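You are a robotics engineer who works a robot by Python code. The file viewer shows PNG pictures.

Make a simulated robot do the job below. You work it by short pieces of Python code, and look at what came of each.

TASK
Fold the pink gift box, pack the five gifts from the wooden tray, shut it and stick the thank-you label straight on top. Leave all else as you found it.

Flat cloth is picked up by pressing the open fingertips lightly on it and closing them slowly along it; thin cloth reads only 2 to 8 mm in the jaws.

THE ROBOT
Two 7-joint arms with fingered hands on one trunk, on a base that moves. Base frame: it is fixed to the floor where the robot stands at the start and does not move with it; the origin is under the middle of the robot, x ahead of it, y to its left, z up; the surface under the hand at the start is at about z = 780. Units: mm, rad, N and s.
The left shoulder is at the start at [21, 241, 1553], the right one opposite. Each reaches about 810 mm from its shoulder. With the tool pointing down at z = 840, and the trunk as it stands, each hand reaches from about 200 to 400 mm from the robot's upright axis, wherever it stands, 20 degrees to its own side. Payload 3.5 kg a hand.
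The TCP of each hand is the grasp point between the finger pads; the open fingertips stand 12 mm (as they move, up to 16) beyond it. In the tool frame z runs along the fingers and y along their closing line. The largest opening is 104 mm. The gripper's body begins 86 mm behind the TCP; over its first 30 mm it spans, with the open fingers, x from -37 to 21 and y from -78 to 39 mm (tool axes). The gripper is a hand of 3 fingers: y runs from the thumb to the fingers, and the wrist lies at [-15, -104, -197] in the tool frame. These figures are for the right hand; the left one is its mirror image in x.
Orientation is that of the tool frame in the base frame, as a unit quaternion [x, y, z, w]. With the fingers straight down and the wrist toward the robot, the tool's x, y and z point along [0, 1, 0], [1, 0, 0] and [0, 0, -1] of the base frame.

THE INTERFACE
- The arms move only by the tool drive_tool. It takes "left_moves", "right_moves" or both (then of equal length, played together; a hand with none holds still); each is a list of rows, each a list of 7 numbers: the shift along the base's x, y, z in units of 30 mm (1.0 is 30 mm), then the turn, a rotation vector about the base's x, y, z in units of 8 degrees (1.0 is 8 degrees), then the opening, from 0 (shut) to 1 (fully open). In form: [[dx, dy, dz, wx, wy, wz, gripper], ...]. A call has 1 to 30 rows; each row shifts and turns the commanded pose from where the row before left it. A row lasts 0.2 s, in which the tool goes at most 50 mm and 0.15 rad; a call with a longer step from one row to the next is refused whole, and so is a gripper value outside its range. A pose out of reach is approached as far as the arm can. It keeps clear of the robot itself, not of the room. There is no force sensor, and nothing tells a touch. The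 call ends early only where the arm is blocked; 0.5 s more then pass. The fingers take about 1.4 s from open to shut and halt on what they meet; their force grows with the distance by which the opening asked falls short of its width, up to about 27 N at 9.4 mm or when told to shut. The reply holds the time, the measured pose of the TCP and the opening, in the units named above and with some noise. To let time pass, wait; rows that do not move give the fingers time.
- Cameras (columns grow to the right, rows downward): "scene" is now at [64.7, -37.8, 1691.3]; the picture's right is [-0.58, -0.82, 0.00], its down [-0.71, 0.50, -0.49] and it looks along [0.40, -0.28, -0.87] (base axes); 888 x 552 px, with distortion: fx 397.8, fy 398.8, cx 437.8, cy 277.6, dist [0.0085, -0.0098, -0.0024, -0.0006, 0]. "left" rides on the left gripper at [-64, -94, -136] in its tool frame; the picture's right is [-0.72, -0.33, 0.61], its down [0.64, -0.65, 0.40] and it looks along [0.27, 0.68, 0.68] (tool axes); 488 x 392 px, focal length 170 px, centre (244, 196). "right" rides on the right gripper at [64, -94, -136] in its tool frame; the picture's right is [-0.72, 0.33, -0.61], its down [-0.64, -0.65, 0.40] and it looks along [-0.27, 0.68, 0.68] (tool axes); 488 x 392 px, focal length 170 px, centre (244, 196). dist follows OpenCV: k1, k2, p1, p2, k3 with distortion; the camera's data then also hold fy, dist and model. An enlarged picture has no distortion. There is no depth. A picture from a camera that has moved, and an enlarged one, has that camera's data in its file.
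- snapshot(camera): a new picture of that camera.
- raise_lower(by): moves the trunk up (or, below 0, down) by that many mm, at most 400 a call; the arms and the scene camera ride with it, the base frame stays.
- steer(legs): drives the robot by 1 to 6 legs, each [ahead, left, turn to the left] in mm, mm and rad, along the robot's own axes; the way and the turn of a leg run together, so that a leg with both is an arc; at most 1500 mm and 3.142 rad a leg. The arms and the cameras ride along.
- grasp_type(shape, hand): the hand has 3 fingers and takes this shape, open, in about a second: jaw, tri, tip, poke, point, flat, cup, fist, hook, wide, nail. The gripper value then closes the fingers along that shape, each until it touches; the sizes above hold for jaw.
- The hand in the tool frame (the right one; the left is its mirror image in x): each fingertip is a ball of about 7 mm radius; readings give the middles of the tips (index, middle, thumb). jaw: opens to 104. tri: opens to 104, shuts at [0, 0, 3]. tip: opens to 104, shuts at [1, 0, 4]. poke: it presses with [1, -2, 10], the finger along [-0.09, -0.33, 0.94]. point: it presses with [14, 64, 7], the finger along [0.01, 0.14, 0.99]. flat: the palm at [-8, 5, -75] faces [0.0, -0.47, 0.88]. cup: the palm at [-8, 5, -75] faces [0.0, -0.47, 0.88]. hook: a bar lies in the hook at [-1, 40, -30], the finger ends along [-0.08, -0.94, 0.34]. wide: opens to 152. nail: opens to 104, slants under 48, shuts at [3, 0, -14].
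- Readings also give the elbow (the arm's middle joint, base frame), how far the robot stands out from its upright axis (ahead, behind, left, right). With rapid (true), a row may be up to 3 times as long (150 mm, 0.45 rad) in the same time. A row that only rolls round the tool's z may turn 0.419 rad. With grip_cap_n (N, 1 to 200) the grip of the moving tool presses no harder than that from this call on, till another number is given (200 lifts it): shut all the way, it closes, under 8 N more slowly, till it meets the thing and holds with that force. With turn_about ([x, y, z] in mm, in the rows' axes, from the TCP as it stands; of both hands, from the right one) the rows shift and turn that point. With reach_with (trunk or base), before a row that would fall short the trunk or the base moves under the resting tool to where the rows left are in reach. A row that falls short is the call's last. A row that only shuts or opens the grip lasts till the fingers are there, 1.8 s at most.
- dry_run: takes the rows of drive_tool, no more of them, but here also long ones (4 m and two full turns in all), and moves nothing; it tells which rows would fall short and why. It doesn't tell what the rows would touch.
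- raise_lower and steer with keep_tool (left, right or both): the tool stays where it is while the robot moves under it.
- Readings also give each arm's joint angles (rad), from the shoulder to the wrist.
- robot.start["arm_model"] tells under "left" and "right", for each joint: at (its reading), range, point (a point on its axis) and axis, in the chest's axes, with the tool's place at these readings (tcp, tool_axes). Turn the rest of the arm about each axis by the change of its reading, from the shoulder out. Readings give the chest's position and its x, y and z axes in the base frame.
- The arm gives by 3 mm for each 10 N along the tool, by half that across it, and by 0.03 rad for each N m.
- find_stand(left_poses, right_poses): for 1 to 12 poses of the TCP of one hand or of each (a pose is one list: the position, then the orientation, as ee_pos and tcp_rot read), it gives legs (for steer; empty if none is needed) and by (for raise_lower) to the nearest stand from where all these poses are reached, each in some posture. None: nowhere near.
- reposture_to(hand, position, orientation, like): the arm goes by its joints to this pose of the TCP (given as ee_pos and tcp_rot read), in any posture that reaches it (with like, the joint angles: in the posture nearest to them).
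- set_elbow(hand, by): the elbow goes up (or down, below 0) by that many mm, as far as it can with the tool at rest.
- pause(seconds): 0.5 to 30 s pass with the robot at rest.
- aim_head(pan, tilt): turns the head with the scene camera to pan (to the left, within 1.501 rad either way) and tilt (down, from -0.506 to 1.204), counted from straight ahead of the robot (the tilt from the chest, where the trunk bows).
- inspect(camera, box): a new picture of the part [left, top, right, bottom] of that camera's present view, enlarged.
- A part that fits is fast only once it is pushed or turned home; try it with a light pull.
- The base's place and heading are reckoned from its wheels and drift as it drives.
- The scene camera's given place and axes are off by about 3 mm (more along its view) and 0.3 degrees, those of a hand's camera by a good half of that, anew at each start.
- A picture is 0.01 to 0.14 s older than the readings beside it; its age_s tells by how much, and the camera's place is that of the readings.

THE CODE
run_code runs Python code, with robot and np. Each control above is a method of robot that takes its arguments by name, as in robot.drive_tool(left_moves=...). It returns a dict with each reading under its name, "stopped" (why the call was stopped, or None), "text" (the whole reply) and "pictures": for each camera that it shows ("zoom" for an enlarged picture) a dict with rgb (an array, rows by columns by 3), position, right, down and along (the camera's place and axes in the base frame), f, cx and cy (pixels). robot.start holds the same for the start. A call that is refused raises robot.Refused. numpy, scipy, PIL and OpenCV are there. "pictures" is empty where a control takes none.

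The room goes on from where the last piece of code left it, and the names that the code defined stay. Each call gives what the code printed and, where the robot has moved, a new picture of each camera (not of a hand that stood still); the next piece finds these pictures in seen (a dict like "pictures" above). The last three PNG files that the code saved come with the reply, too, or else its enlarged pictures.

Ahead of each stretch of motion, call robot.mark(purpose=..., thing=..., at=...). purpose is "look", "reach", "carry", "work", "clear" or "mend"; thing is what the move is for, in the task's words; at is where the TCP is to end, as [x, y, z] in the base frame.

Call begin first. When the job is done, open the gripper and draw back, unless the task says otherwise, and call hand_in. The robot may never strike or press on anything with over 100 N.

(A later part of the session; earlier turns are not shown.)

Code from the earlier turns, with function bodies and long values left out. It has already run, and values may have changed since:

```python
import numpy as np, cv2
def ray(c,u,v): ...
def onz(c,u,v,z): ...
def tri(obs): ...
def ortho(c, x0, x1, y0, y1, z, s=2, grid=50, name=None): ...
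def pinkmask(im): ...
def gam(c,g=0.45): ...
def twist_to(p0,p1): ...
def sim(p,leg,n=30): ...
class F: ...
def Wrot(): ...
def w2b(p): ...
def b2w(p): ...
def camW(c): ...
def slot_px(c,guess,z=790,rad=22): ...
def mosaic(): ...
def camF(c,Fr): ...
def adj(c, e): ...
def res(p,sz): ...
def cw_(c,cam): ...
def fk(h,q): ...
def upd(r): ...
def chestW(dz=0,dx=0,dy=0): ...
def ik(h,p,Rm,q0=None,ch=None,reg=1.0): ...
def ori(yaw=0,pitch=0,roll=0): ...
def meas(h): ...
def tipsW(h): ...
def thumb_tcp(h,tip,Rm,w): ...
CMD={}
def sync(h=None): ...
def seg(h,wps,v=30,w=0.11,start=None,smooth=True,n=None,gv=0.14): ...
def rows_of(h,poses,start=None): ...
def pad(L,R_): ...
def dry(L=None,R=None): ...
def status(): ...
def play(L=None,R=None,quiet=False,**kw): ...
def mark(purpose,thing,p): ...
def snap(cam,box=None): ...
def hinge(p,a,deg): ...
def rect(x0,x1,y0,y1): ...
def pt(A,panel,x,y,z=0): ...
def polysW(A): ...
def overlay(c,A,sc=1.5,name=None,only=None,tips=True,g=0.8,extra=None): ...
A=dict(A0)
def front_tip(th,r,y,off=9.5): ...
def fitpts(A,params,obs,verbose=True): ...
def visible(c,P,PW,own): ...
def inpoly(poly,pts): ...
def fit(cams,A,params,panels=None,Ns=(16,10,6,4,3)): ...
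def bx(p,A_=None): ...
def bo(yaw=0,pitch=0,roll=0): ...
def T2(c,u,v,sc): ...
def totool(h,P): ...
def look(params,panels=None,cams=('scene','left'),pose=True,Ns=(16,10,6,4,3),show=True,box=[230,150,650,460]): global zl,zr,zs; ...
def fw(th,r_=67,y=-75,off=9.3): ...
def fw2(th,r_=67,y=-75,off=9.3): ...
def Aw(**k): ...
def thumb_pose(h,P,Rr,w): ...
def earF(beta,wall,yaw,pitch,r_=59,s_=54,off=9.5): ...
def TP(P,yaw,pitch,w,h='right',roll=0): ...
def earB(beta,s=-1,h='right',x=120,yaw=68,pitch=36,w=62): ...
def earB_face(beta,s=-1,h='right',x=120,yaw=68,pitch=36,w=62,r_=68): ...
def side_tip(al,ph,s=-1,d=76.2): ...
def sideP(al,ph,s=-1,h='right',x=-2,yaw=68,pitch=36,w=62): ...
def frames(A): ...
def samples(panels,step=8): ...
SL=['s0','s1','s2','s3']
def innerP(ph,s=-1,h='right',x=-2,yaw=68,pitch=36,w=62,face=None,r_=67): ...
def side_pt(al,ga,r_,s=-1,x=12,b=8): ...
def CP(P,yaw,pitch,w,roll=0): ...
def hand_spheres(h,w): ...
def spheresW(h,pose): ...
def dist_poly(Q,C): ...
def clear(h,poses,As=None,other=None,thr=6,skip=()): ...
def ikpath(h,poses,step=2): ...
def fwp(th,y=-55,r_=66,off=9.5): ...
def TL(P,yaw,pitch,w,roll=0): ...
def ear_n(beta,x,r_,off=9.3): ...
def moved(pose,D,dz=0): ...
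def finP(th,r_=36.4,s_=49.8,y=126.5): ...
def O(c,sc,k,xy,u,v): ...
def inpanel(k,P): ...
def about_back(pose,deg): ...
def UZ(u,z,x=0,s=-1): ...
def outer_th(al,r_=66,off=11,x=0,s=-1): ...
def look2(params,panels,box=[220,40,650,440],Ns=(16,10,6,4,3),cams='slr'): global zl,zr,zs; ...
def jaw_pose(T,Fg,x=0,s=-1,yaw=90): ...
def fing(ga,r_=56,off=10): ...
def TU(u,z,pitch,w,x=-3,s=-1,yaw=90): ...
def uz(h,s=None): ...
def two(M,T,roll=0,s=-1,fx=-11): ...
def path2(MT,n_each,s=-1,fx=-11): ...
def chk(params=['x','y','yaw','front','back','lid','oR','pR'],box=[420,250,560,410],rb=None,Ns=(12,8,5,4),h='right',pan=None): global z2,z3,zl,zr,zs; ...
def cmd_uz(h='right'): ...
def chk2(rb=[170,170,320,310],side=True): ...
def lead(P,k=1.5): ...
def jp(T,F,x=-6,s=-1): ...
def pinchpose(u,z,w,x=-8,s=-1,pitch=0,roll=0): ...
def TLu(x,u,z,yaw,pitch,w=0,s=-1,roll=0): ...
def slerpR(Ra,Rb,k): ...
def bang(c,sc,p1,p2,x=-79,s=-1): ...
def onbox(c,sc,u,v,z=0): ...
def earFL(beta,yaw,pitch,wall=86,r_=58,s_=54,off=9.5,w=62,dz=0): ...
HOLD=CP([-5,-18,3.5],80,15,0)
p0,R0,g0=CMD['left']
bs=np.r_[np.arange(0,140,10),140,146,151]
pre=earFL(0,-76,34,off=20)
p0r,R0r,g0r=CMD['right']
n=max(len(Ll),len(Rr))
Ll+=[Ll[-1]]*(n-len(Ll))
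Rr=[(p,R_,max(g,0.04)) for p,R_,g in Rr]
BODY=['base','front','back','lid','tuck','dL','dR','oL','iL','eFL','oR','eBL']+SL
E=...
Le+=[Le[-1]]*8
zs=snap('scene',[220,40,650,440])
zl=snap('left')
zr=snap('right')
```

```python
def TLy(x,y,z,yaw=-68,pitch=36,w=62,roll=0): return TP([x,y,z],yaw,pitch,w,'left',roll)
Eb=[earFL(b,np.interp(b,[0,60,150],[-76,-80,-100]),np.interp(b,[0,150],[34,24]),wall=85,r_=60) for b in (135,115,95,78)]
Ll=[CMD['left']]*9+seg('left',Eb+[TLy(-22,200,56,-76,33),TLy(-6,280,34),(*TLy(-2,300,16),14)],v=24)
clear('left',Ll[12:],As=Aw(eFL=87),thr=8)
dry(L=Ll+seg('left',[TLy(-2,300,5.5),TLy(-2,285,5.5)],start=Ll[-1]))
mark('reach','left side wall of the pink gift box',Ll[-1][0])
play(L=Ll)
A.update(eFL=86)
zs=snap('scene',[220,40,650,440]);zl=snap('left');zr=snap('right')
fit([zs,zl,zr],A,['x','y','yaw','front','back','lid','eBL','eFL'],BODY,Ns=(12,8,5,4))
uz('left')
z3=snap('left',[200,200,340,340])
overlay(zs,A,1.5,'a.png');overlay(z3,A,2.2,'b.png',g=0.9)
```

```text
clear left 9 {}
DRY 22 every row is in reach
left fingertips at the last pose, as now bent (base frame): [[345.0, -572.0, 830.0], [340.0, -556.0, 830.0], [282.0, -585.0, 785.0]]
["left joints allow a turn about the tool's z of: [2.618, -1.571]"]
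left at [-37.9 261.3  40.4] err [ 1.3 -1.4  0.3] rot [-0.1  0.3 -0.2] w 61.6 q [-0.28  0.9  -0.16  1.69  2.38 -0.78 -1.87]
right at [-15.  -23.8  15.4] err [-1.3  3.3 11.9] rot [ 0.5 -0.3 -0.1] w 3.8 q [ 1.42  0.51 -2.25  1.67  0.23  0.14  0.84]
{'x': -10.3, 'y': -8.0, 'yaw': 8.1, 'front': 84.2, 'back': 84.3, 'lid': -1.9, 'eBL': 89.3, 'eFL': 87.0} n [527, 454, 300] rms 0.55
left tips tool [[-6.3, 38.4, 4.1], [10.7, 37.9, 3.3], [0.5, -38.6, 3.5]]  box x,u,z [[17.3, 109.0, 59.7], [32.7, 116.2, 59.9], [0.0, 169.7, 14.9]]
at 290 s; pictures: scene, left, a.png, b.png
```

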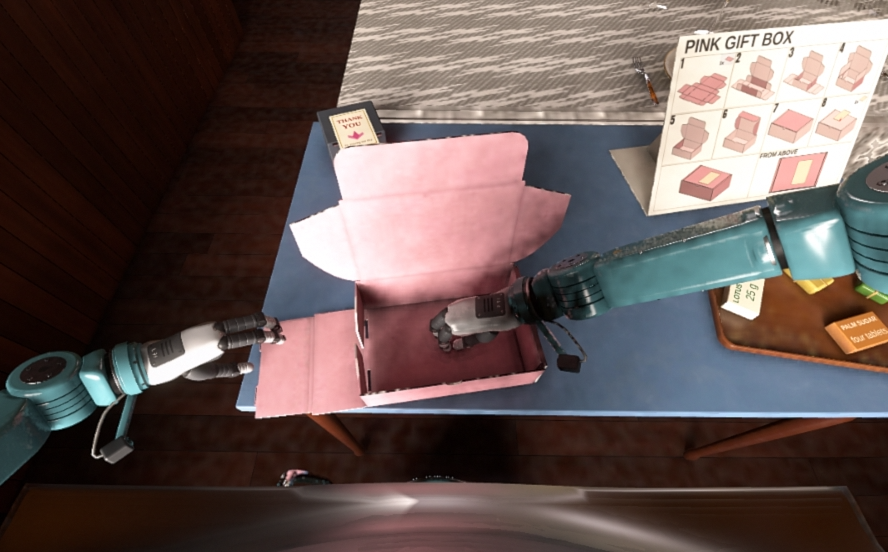

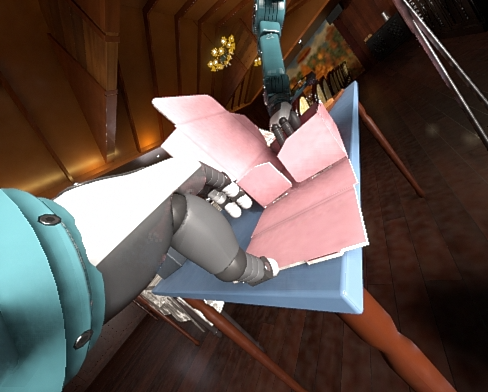

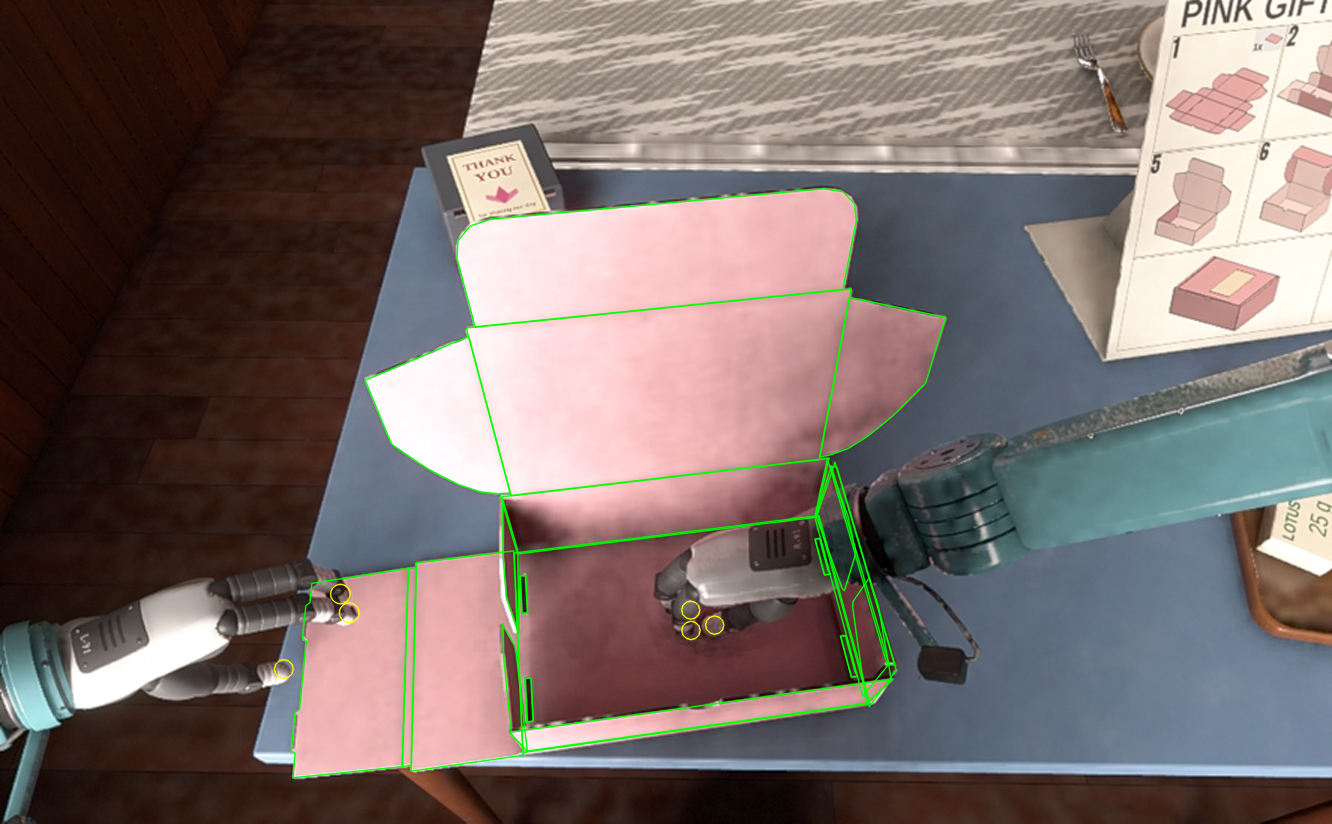

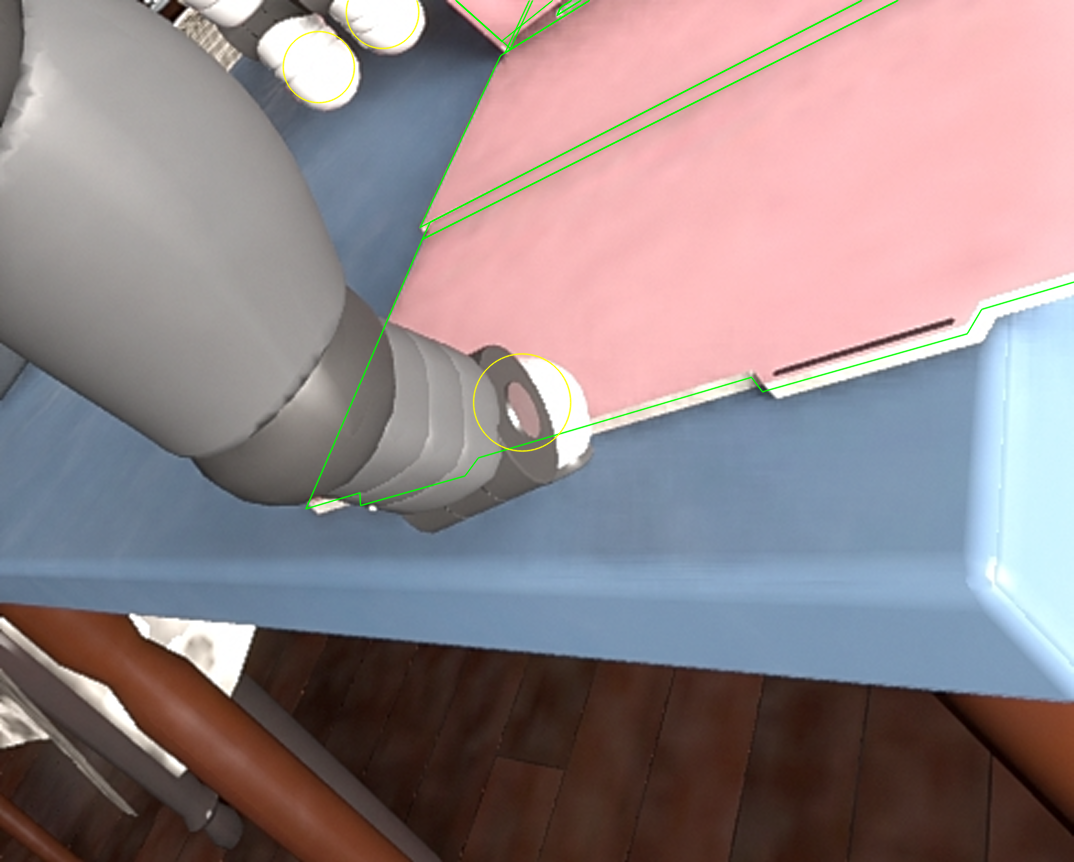

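```python
La=seg('left',[TLy(-2,300,8),TLy(-2,298,5)],v=5);La+=seg('left',[TLy(-2,285,5)],start=La[-1],v=3.5)
La+=seg('left',[innerP(p,1,'left') for p in (6,14,24,34,44)],start=La[-1],v=8)
mark('work','left side wall of the pink gift box',La[-1][0])
play(L=La)
A.update(oL=17,pL=17,qL=0)
zs=snap('scene',[220,40,650,440]);zl=snap('left');zr=snap('right')
fit([zs,zl,zr],A,['oL','pL'],['oL','iL'],Ns=(20,12,8,5,4))
uz('left')
overlay(zs,A,1.5,'a.png');overlay(zl,A,2.2,'b.png',g=0.9)
```

```text
["left joints allow a turn about the tool's z of: [4.189, -1.571]"]
left at [-35.7 232.5  83. ] err [-0.8  2.2  0.7] rot [ 0.9  0.4 -0.1] w 61.8 q [-0.3   1.01 -0.18  1.91  2.34 -0.6  -1.72]
right at [-15.  -24.2  15.6] err [-1.3  2.9 12.1] rot [ 0.3 -0.3 -0.2] w 5.3 q [ 1.42  0.51 -2.25  1.68  0.23  0.14  0.84]
{'oL': -5.9, 'pL': 47.5} n [89, 91, 29] rms 1.25
left tips tool [[-6.3, 38.4, 4.1], [10.7, 37.9, 3.3], [0.0, -39.9, 2.7]]  box x,u,z [[15.4, 79.9, 101.7], [30.8, 87.0, 102.1], [-2.8, 142.5, 57.9]]
at 293 s; pictures: scene, left, a.png, b.png
```

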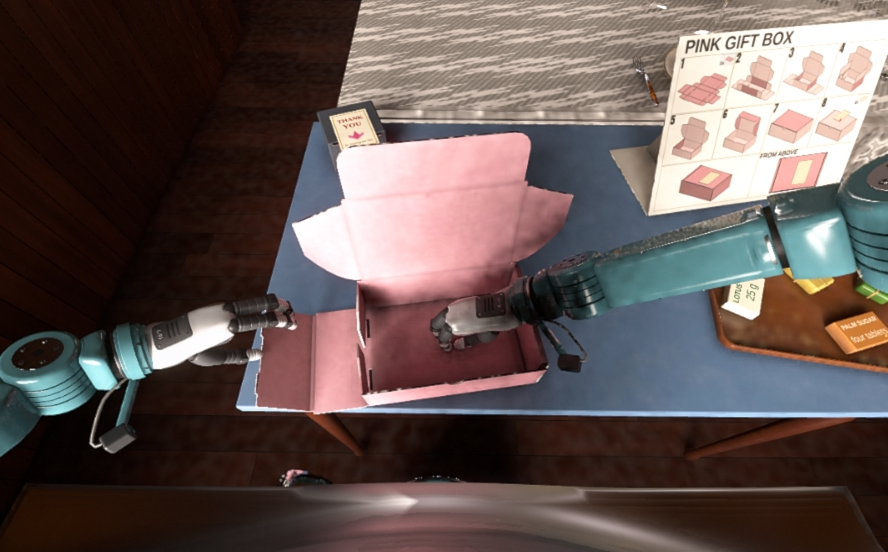

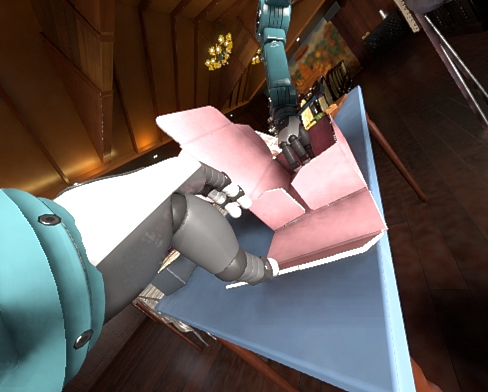

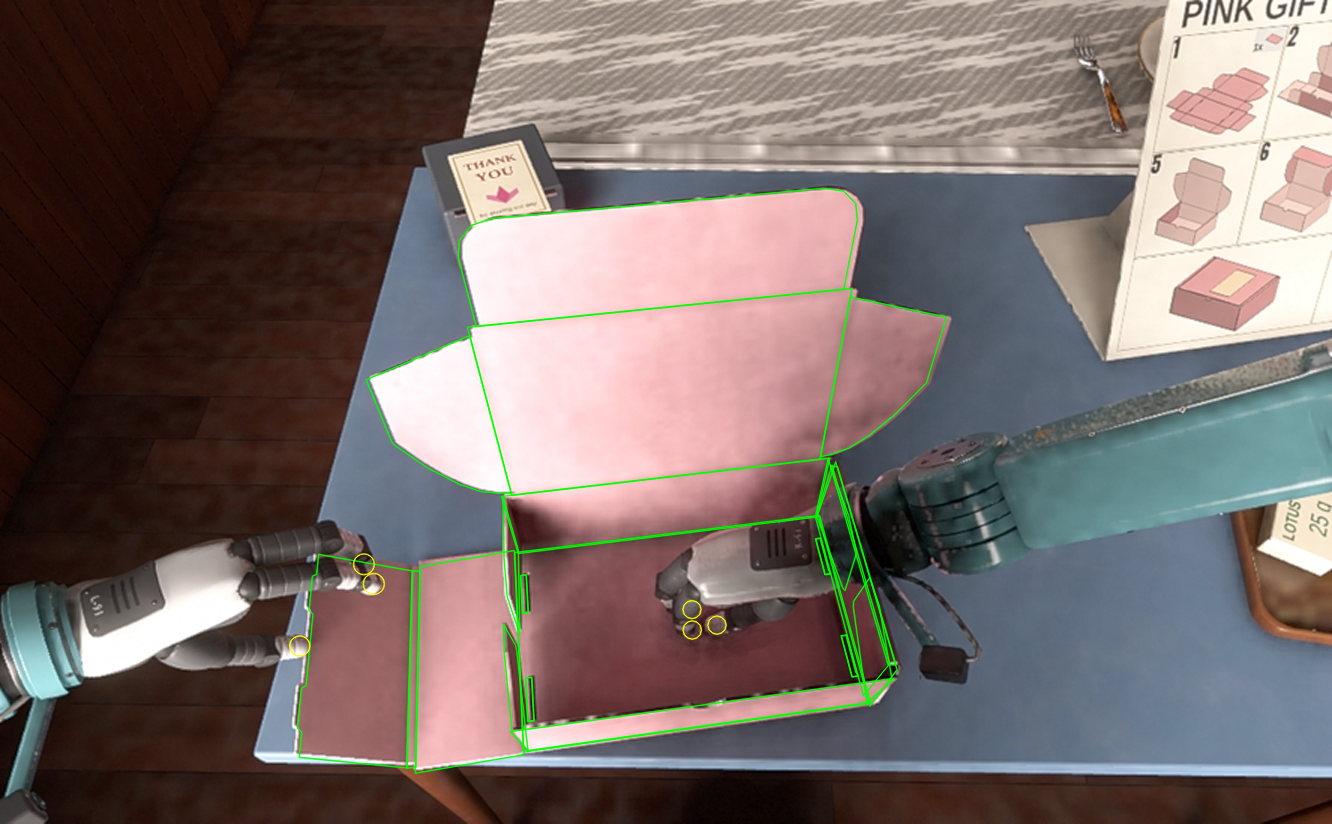

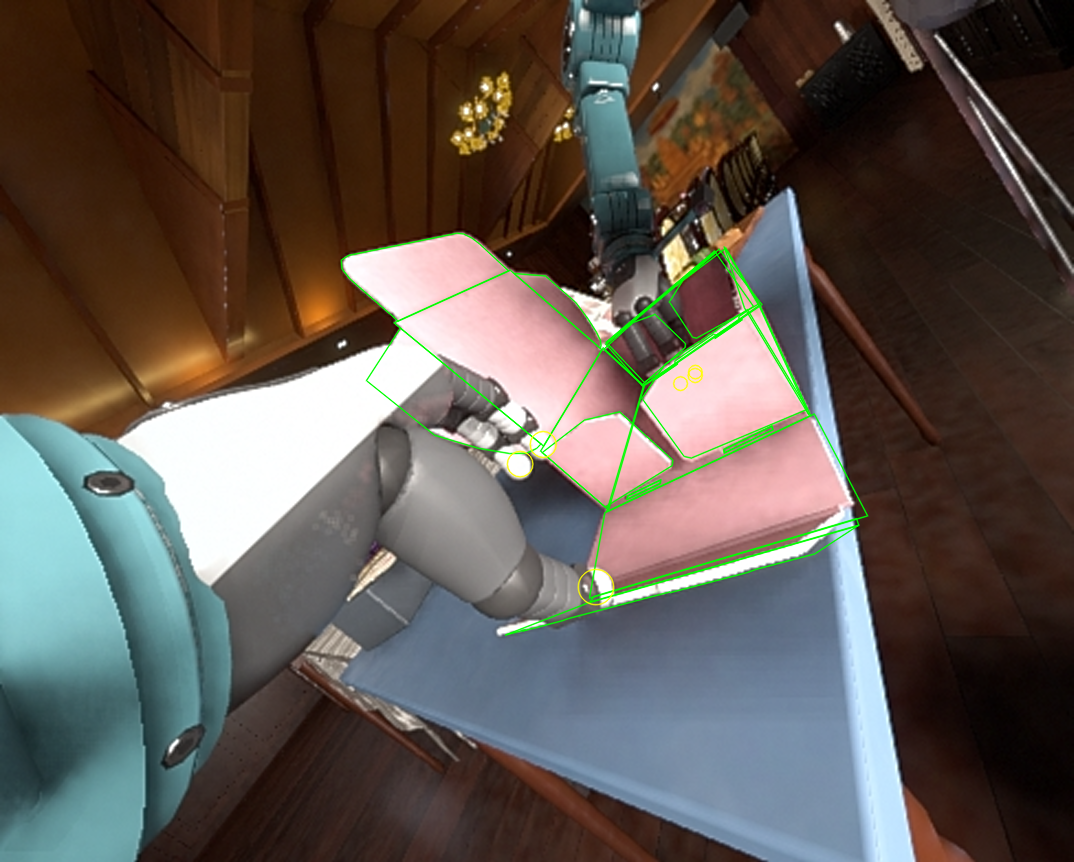

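```python
def wall_pt(al,ph,r_,off,b=None):
    b=ph*0.4 if b is None else b
    a=np.radians(al);bb=np.radians(al+b);c=np.radians(al+ph)
    H=np.array([79*np.cos(a)+6.3*np.cos(bb),-0.8+79*np.sin(a)+6.3*np.sin(bb)])
    return H+r_*np.array([np.cos(c),np.sin(c)])+off*np.array([np.sin(c),-np.cos(c)])
def nail_c(al,ph,r_,pitch):
    t=np.radians(247.6-(pitch-36));return wall_pt(al,ph,r_,1.4)-8.65*np.array([np.cos(t),np.sin(t)])
def TUL(P,pitch,w,yaw=-68,x=-2): return TP(UZ(P[0],P[1],x,1),yaw,pitch,w,'left')
print(nail_c(0,42,71,36),nail_c(0,44,71,36))
wps=[TUL(nail_c(13,49,70,46),46,62),TUL(nail_c(28,54,69,58),58,62,-72),TUL(nail_c(42,57,65,68),68,62,-76),TUL(wall_pt(56,55,50,9.3),68,62,-80),TUL(wall_pt(72,52,32,9.3),64,62,-84)]
Bi=np.linalg.inv(frames(A)['base'])
print([nail_c(13,49,70,46).round(),nail_c(28,54,69,58).round(),nail_c(42,57,65,68).round(),wall_pt(56,55,50,9.3).round(),wall_pt(72,52,32,9.3).round()])
La=seg('left',wps,v=11,w=0.07)
clear('left',La,skip=('iL','oL','bL'),thr=12);dry(L=La)
mark('work','left side wall of the pink gift box',La[-1][0])
play(L=La)
A.update(oL=72,pL=52,qL=-5)
zs=snap('scene',[220,40,650,440]);zl=snap('left');zr=snap('right')
fit([zs,zl,zr],A,['oL','pL'],['oL','iL'],Ns=(20,12,8,5,4))
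uz('left')
overlay(zs,A,1.5,'a.png');overlay(zl,A,2.2,'b.png',g=0.9);overlay(zr,A,2.2,'c.png',g=0.9)
```

```text
[142.03  55.49] [140.35  57.42]
[array([121.,  89.]), array([ 91., 115.]), array([ 60., 127.]), array([ 36., 121.]), array([ 14., 112.])]
clear left 15 {}
DRY 15 every row is in reach
left fingertips at the last pose, as now bent (base frame): [[461.0, -602.0, 961.0], [460.0, -585.0, 961.0], [426.0, -597.0, 893.0]]
["left joints allow a turn about the tool's z of: [2.094, -1.745]"]
left at [-30.1 117.7 145.3] err [-1.5  0.  -2.4] rot [-0.1 -0.  -0.1] w 59.4 q [-0.04  0.56 -0.22  1.73  2.36 -1.09 -1.81]
right at [-14.5 -24.8  14.8] err [-0.8  2.3 11.3] rot [ 0.3 -0.3 -0.2] w 5.7 q [ 1.42  0.52 -2.25  1.68  0.23  0.14  0.84]
{'oL': 77.2, 'pL': 38.2} n [28, 29, 23] rms 1.15
left tips tool [[-6.3, 38.4, 4.1], [10.7, 37.9, 3.3], [0.4, -38.4, 2.8]]  box x,u,z [[-6.0, -21.8, 178.1], [10.8, -19.1, 178.0], [-3.0, 13.4, 109.5]]
at 297 s; pictures: scene, left, a.png, b.png, c.png
```

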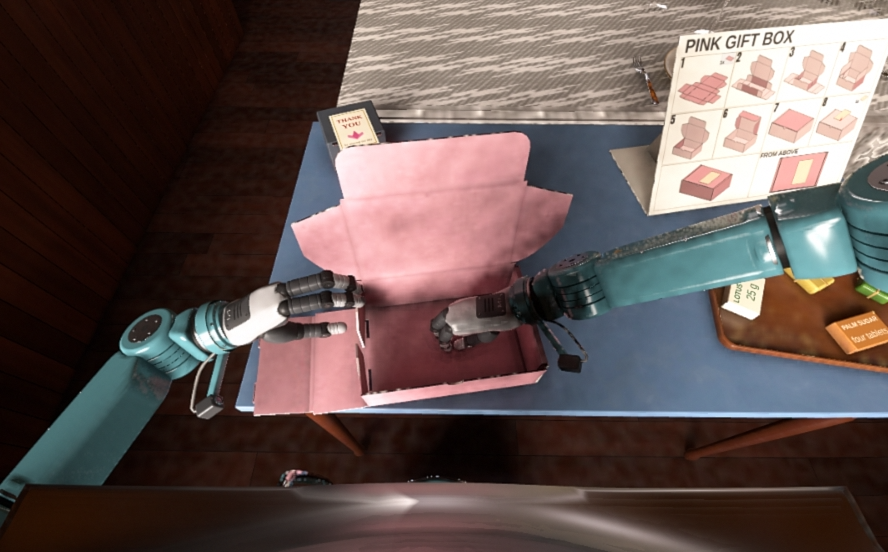

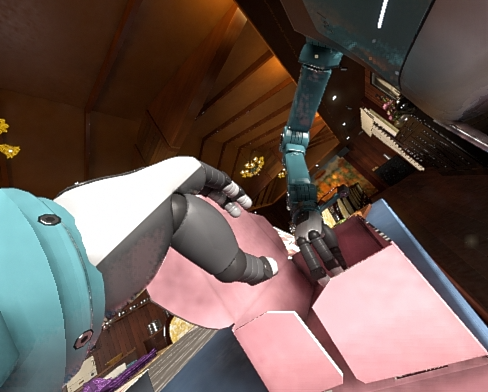

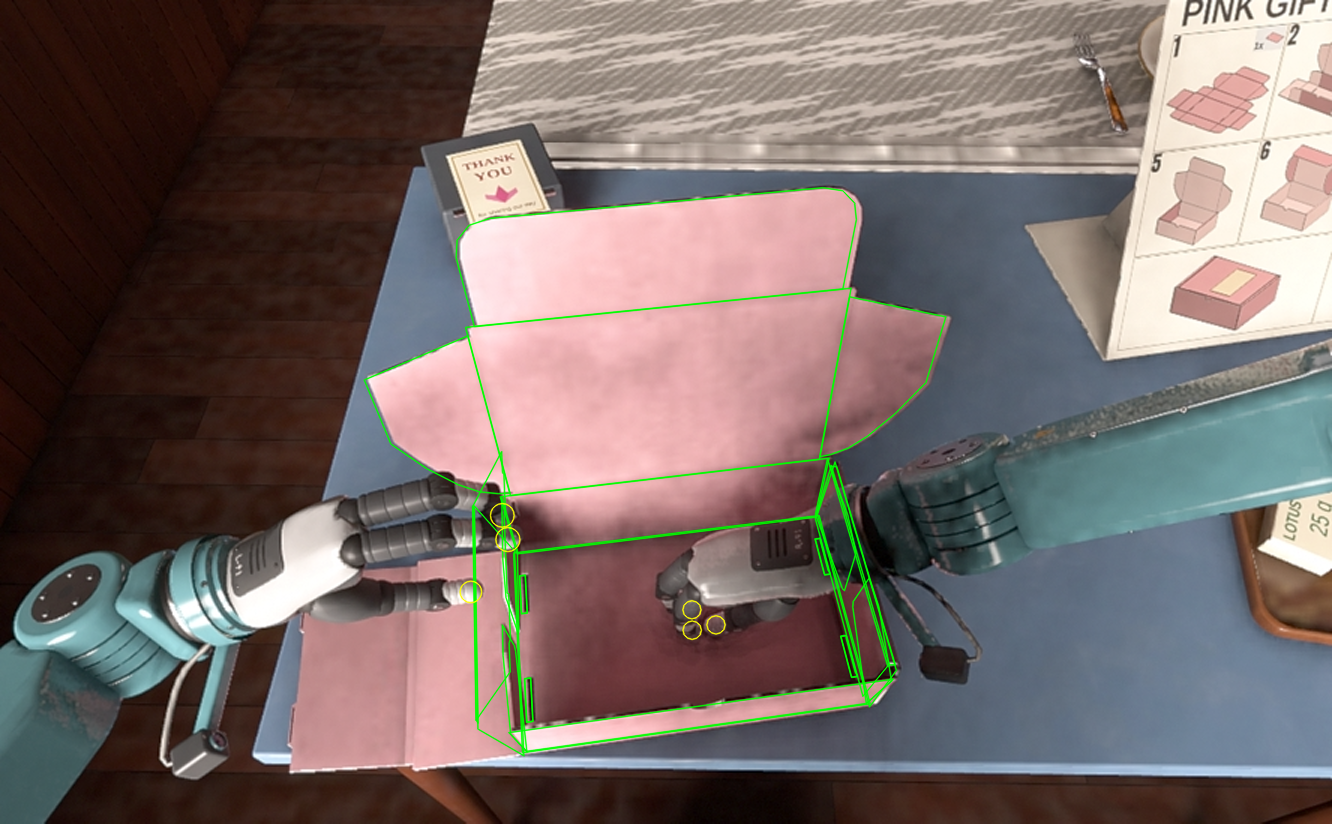

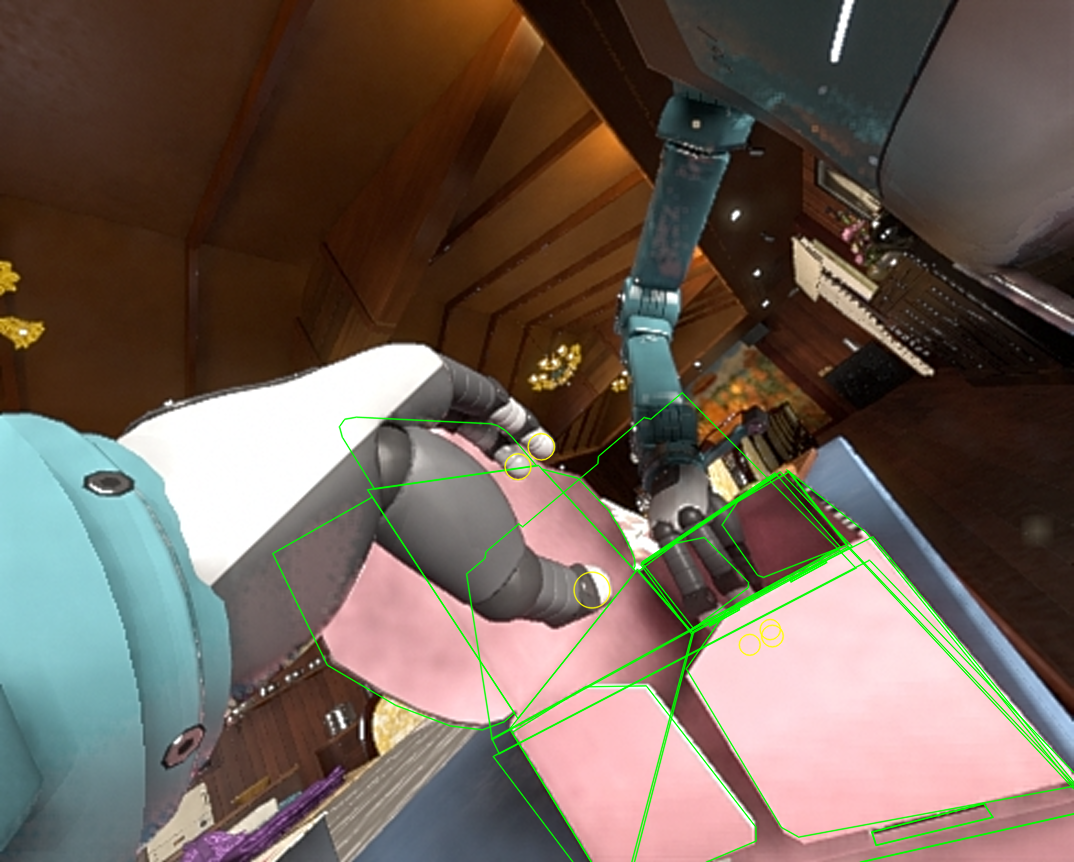

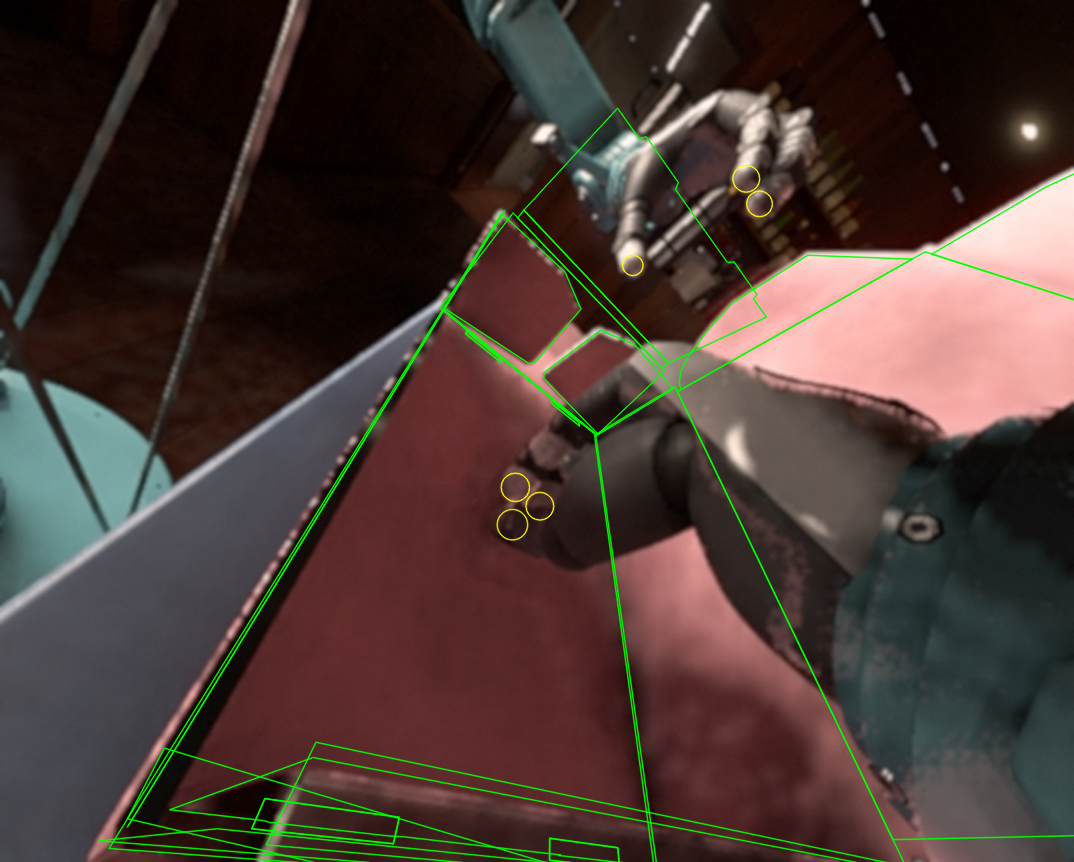

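```python
best=[]
z2=snap('scene',[235,290,400,440])
A.update(oL=0,pL=15,qL=-7)
fit([zs],A,['x','y','yaw'],['base','front','back','lid','tuck','dL','dR']+SL,Ns=(5,4,3))
fit([z2],A,['oL','pL'],['oL','iL'],Ns=(24,16,10,6,4))
overlay(z2,A,1.5,'a.png',g=0.9);overlay(z2,None,1.5,'b.png',g=1.3)
```

```text
{'x': -10.0, 'y': -9.9, 'yaw': 7.9} n [373] rms 0.49
{'oL': -0.3, 'pL': 9.4} n [75] rms 0.5
at 297 s; pictures: a.png, b.png
```

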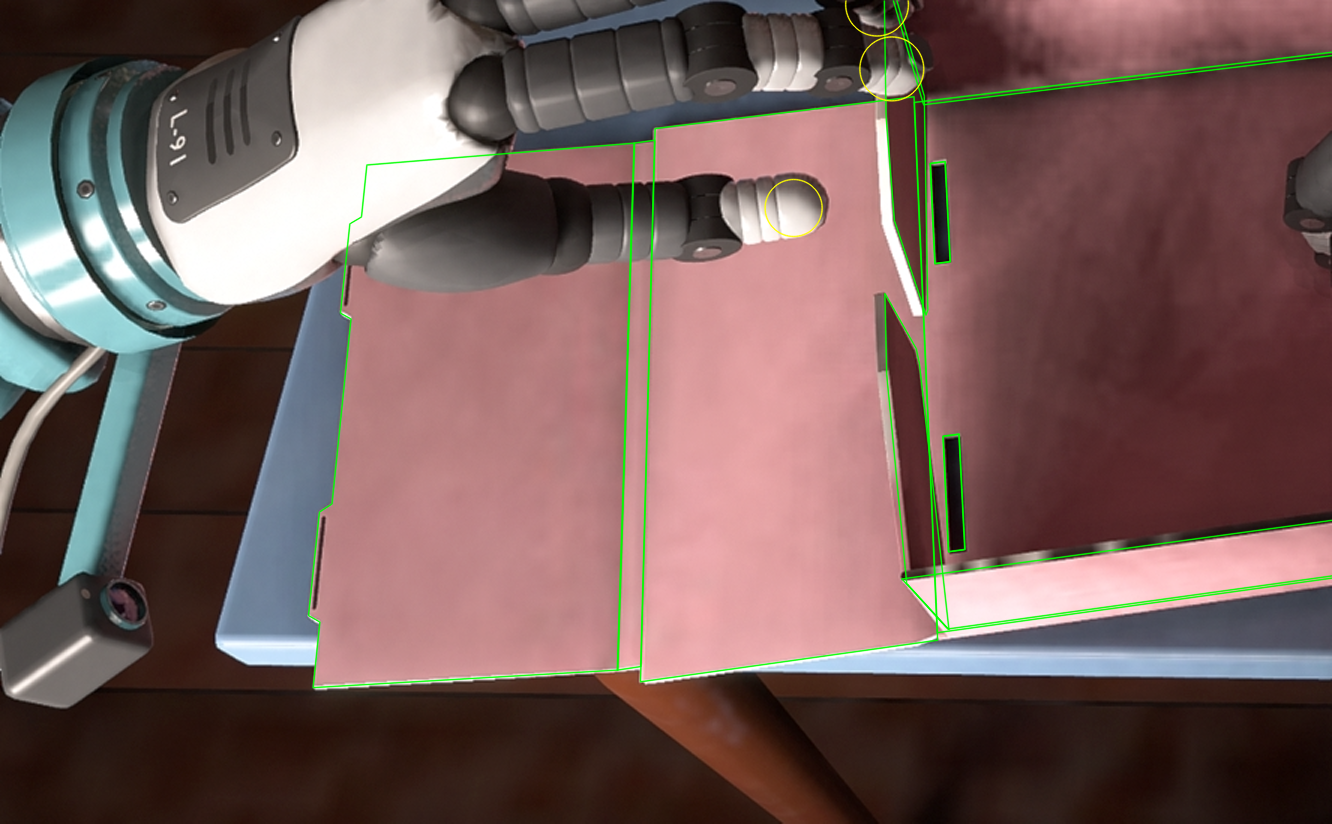

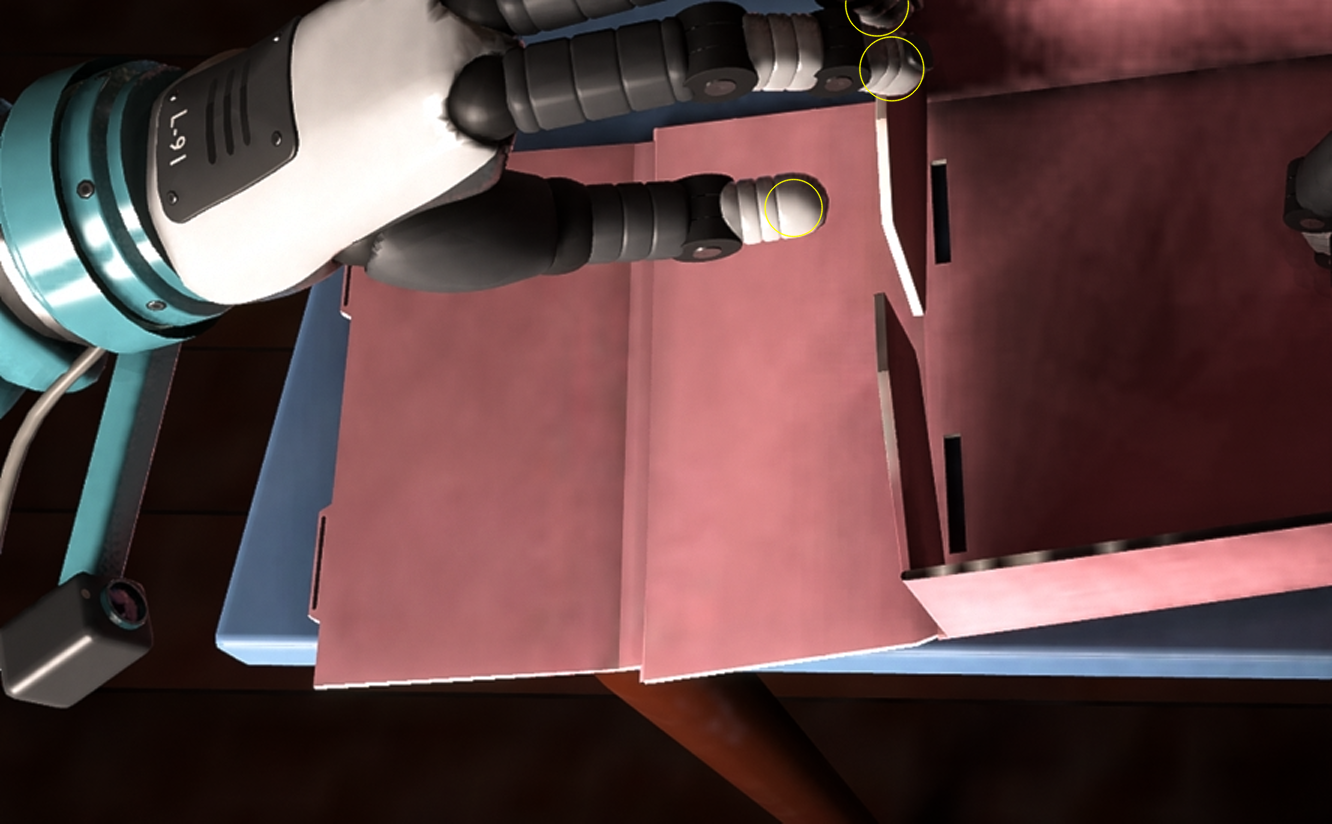

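```python
A.update(oL=0)
def pol(R_,a): return np.array([R_*np.cos(np.radians(a)),R_*np.sin(np.radians(a))])
La=seg('left',[TUL((110,88),57,62,-80),TUL((174,36),51,62,-76),(*TUL((177,12),49,62,-76),14)],v=32)
Lb=seg('left',[TUL((168,7),49,62,-76),TUL((150,7),49,62,-76),TUL((122,9),49,62,-76)],start=La[-1],v=8)
Lc=seg('left',[TUL(pol(116,a),np.interp(a,[0,90],[49,62]),62,np.interp(a,[0,90],[-76,-86])) for a in (10,20,30,42)],start=Lb[-1],v=12)
clear('left',La,thr=10);clear('left',Lb,skip=('iL',),thr=10);dry(L=La+Lb+Lc)
mark('mend','left side wall of the pink gift box',La[-1][0]);play(L=La,quiet=True)
mark('work','left side wall of the pink gift box',Lc[-1][0]);play(L=Lb+Lc)
A.update(oL=35,pL=35,qL=-10)
zs=snap('scene',[220,40,650,440]);zl=snap('left');zr=snap('right')
fit([zs,zl,zr],A,['oL','pL'],['oL','iL'],Ns=(20,12,8,5,4))
uz('left')
overlay(zs,A,1.5,'a.png');overlay(zl,A,2.2,'b.png',g=0.9);overlay(zr,A,2.2,'c.png',g=0.9)
```

```text
clear left 8 {'iL': (6.1, 'thumb', 7), 'table': (4.7, 'thumb', 7)}
clear left 8 {'table': (-0.3, 'thumb', 3)}
DRY 23 every row is in reach
left fingertips at the last pose, as now bent (base frame): [[401.0, -593.0, 920.0], [400.0, -576.0, 920.0], [356.0, -591.0, 859.0]]
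["left joints allow a turn about the tool's z of: [1.571, -1.92]"]
["left joints allow a turn about the tool's z of: [2.094, -1.745]"]
left at [-36.5 181.3 109. ] err [-1.  -1.3 -1.2] rot [0.2 0.1 0. ] w 61.2 q [-0.13  0.68 -0.13  1.69  2.36 -1.11 -1.84]
right at [-14.5 -24.5  15. ] err [-0.9  2.6 11.5] rot [ 0.3 -0.3 -0.2] w 5.9 q [ 1.43  0.51 -2.25  1.68  0.23  0.14  0.84]
{'oL': 39.3, 'pL': 26.8} n [79, 93, 38] rms 0.54
left tips tool [[-6.3, 38.4, 4.1], [10.7, 37.9, 3.3], [0.0, -38.7, 2.7]]  box x,u,z [[-1.9, 38.9, 138.0], [14.7, 42.6, 138.1], [-3.2, 84.9, 75.8]]
at 302 s; pictures: scene, left, a.png, b.png, c.png
```

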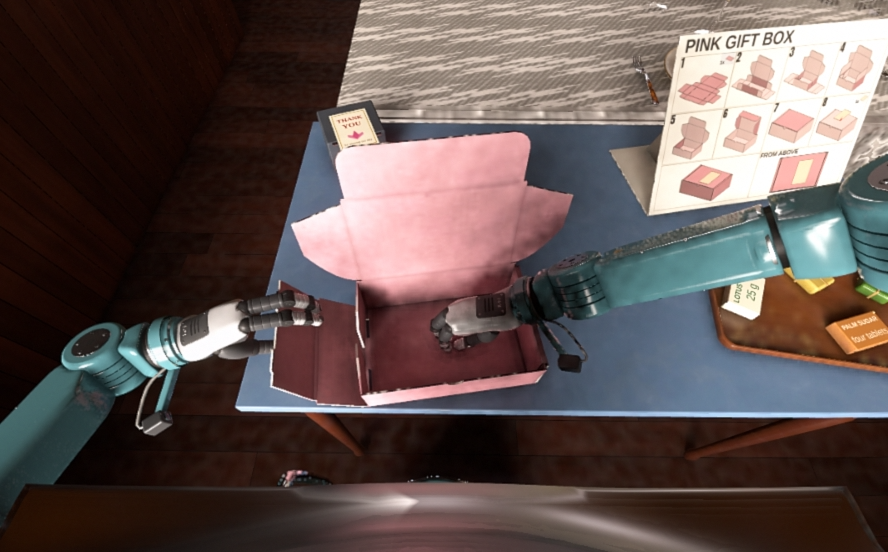

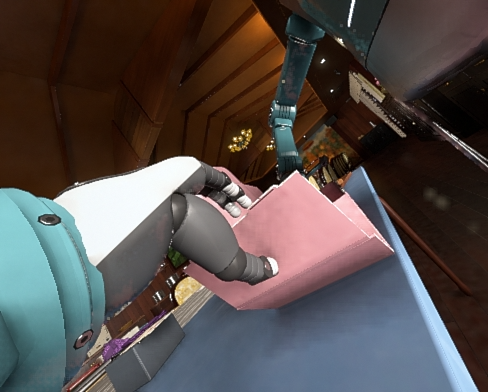

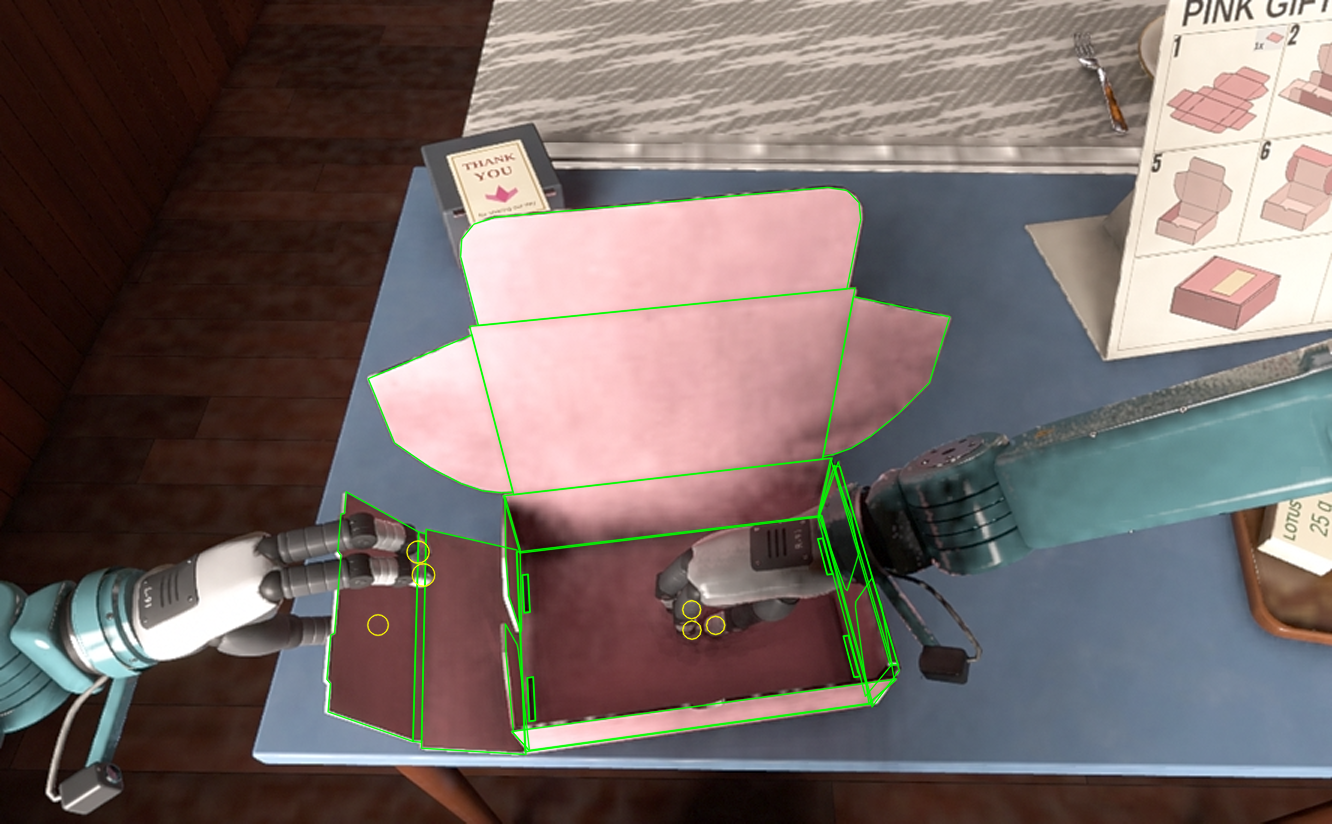

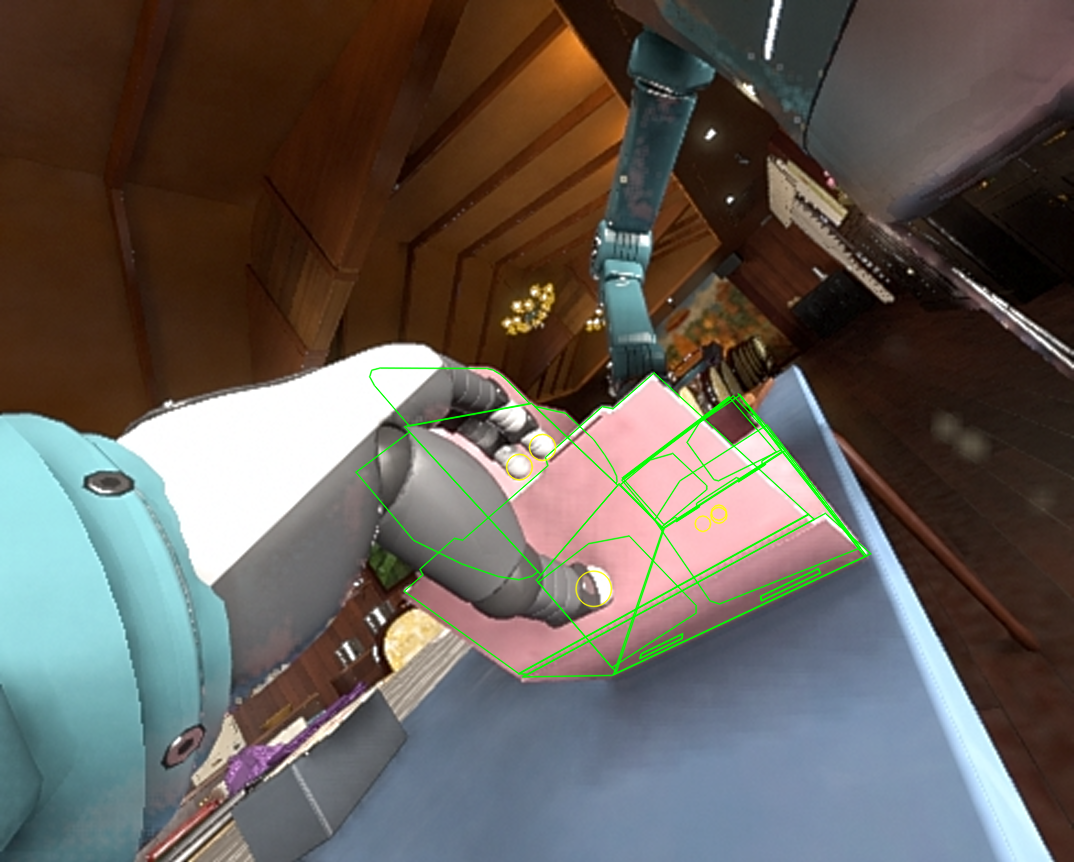

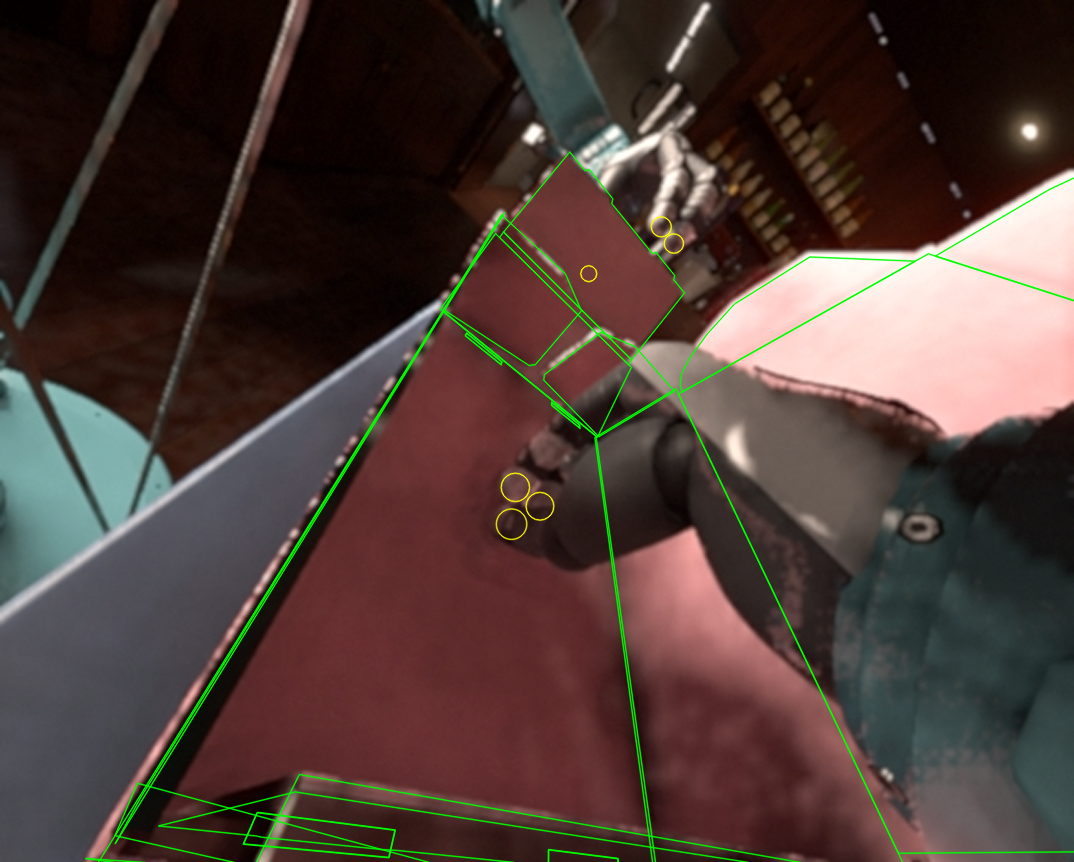

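```python
La=seg('left',[TUL(pol(114,a),np.interp(a,[42,96],[55,61]),62,np.interp(a,[42,96],[-81,-90]),-4) for a in (52,64,76,88,96)],v=13)
Lb=seg('left',[TUL((-12.5,111.5),61,20,-90,-4)],start=La[-1],n=6);Lb=lead(Lb,2);Lb+=[Lb[-1]]*2
clear('left',La+Lb,As=Aw(oL=90,pL=40),skip=('iL','oL','bL'),thr=12)
mark('work','left side wall of the pink gift box',Lb[-1][0]);play(L=La+Lb)
A.update(oL=88,pL=42,qL=-10)
zs=snap('scene',[220,40,650,440]);zl=snap('left');zr=snap('right')
fit([zs,zl,zr],A,['x','y','yaw'],['base','front','back','lid','tuck','dL','dR']+SL,Ns=(8,5,4))
fit([zs,zl,zr],A,['oL','pL'],['oL','iL'],Ns=(20,12,8,5,4))
uz('left')
overlay(zs,A,1.5,'a.png');overlay(zl,A,2.2,'b.png',g=0.9);overlay(zr,A,2.2,'c.png',g=0.9)
```

```text
clear left 17 {}
["left joints allow a turn about the tool's z of: [2.094, -1.745]"]
left at [-31.   97.5 127.6] err [-2.   0.2 -0. ] rot [ 0.2 -0.2 -0. ] w 17.1 q [ 0.06  0.55 -0.32  1.65  2.29 -1.15 -1.79]
right at [-14.4 -24.7  14.8] err [-0.7  2.4 11.3] rot [ 0.3 -0.3 -0.2] w 6.3 q [ 1.42  0.51 -2.25  1.67  0.23  0.14  0.84]
{'x': -10.5, 'y': -9.6, 'yaw': 7.8} n [276, 63, 172] rms 0.56
{'oL': 89.4, 'pL': 43.7} n [68, 45, 68] rms 0.49
left tips tool [[-6.0, 17.0, 4.0], [11.0, 17.2, 3.8], [-0.7, -17.5, 3.6]]  box x,u,z [[-11.7, -30.8, 140.5], [5.3, -30.7, 140.8], [-6.3, -13.7, 110.6]]
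at 306 s; pictures: scene, left, a.png, b.png, c.png
```

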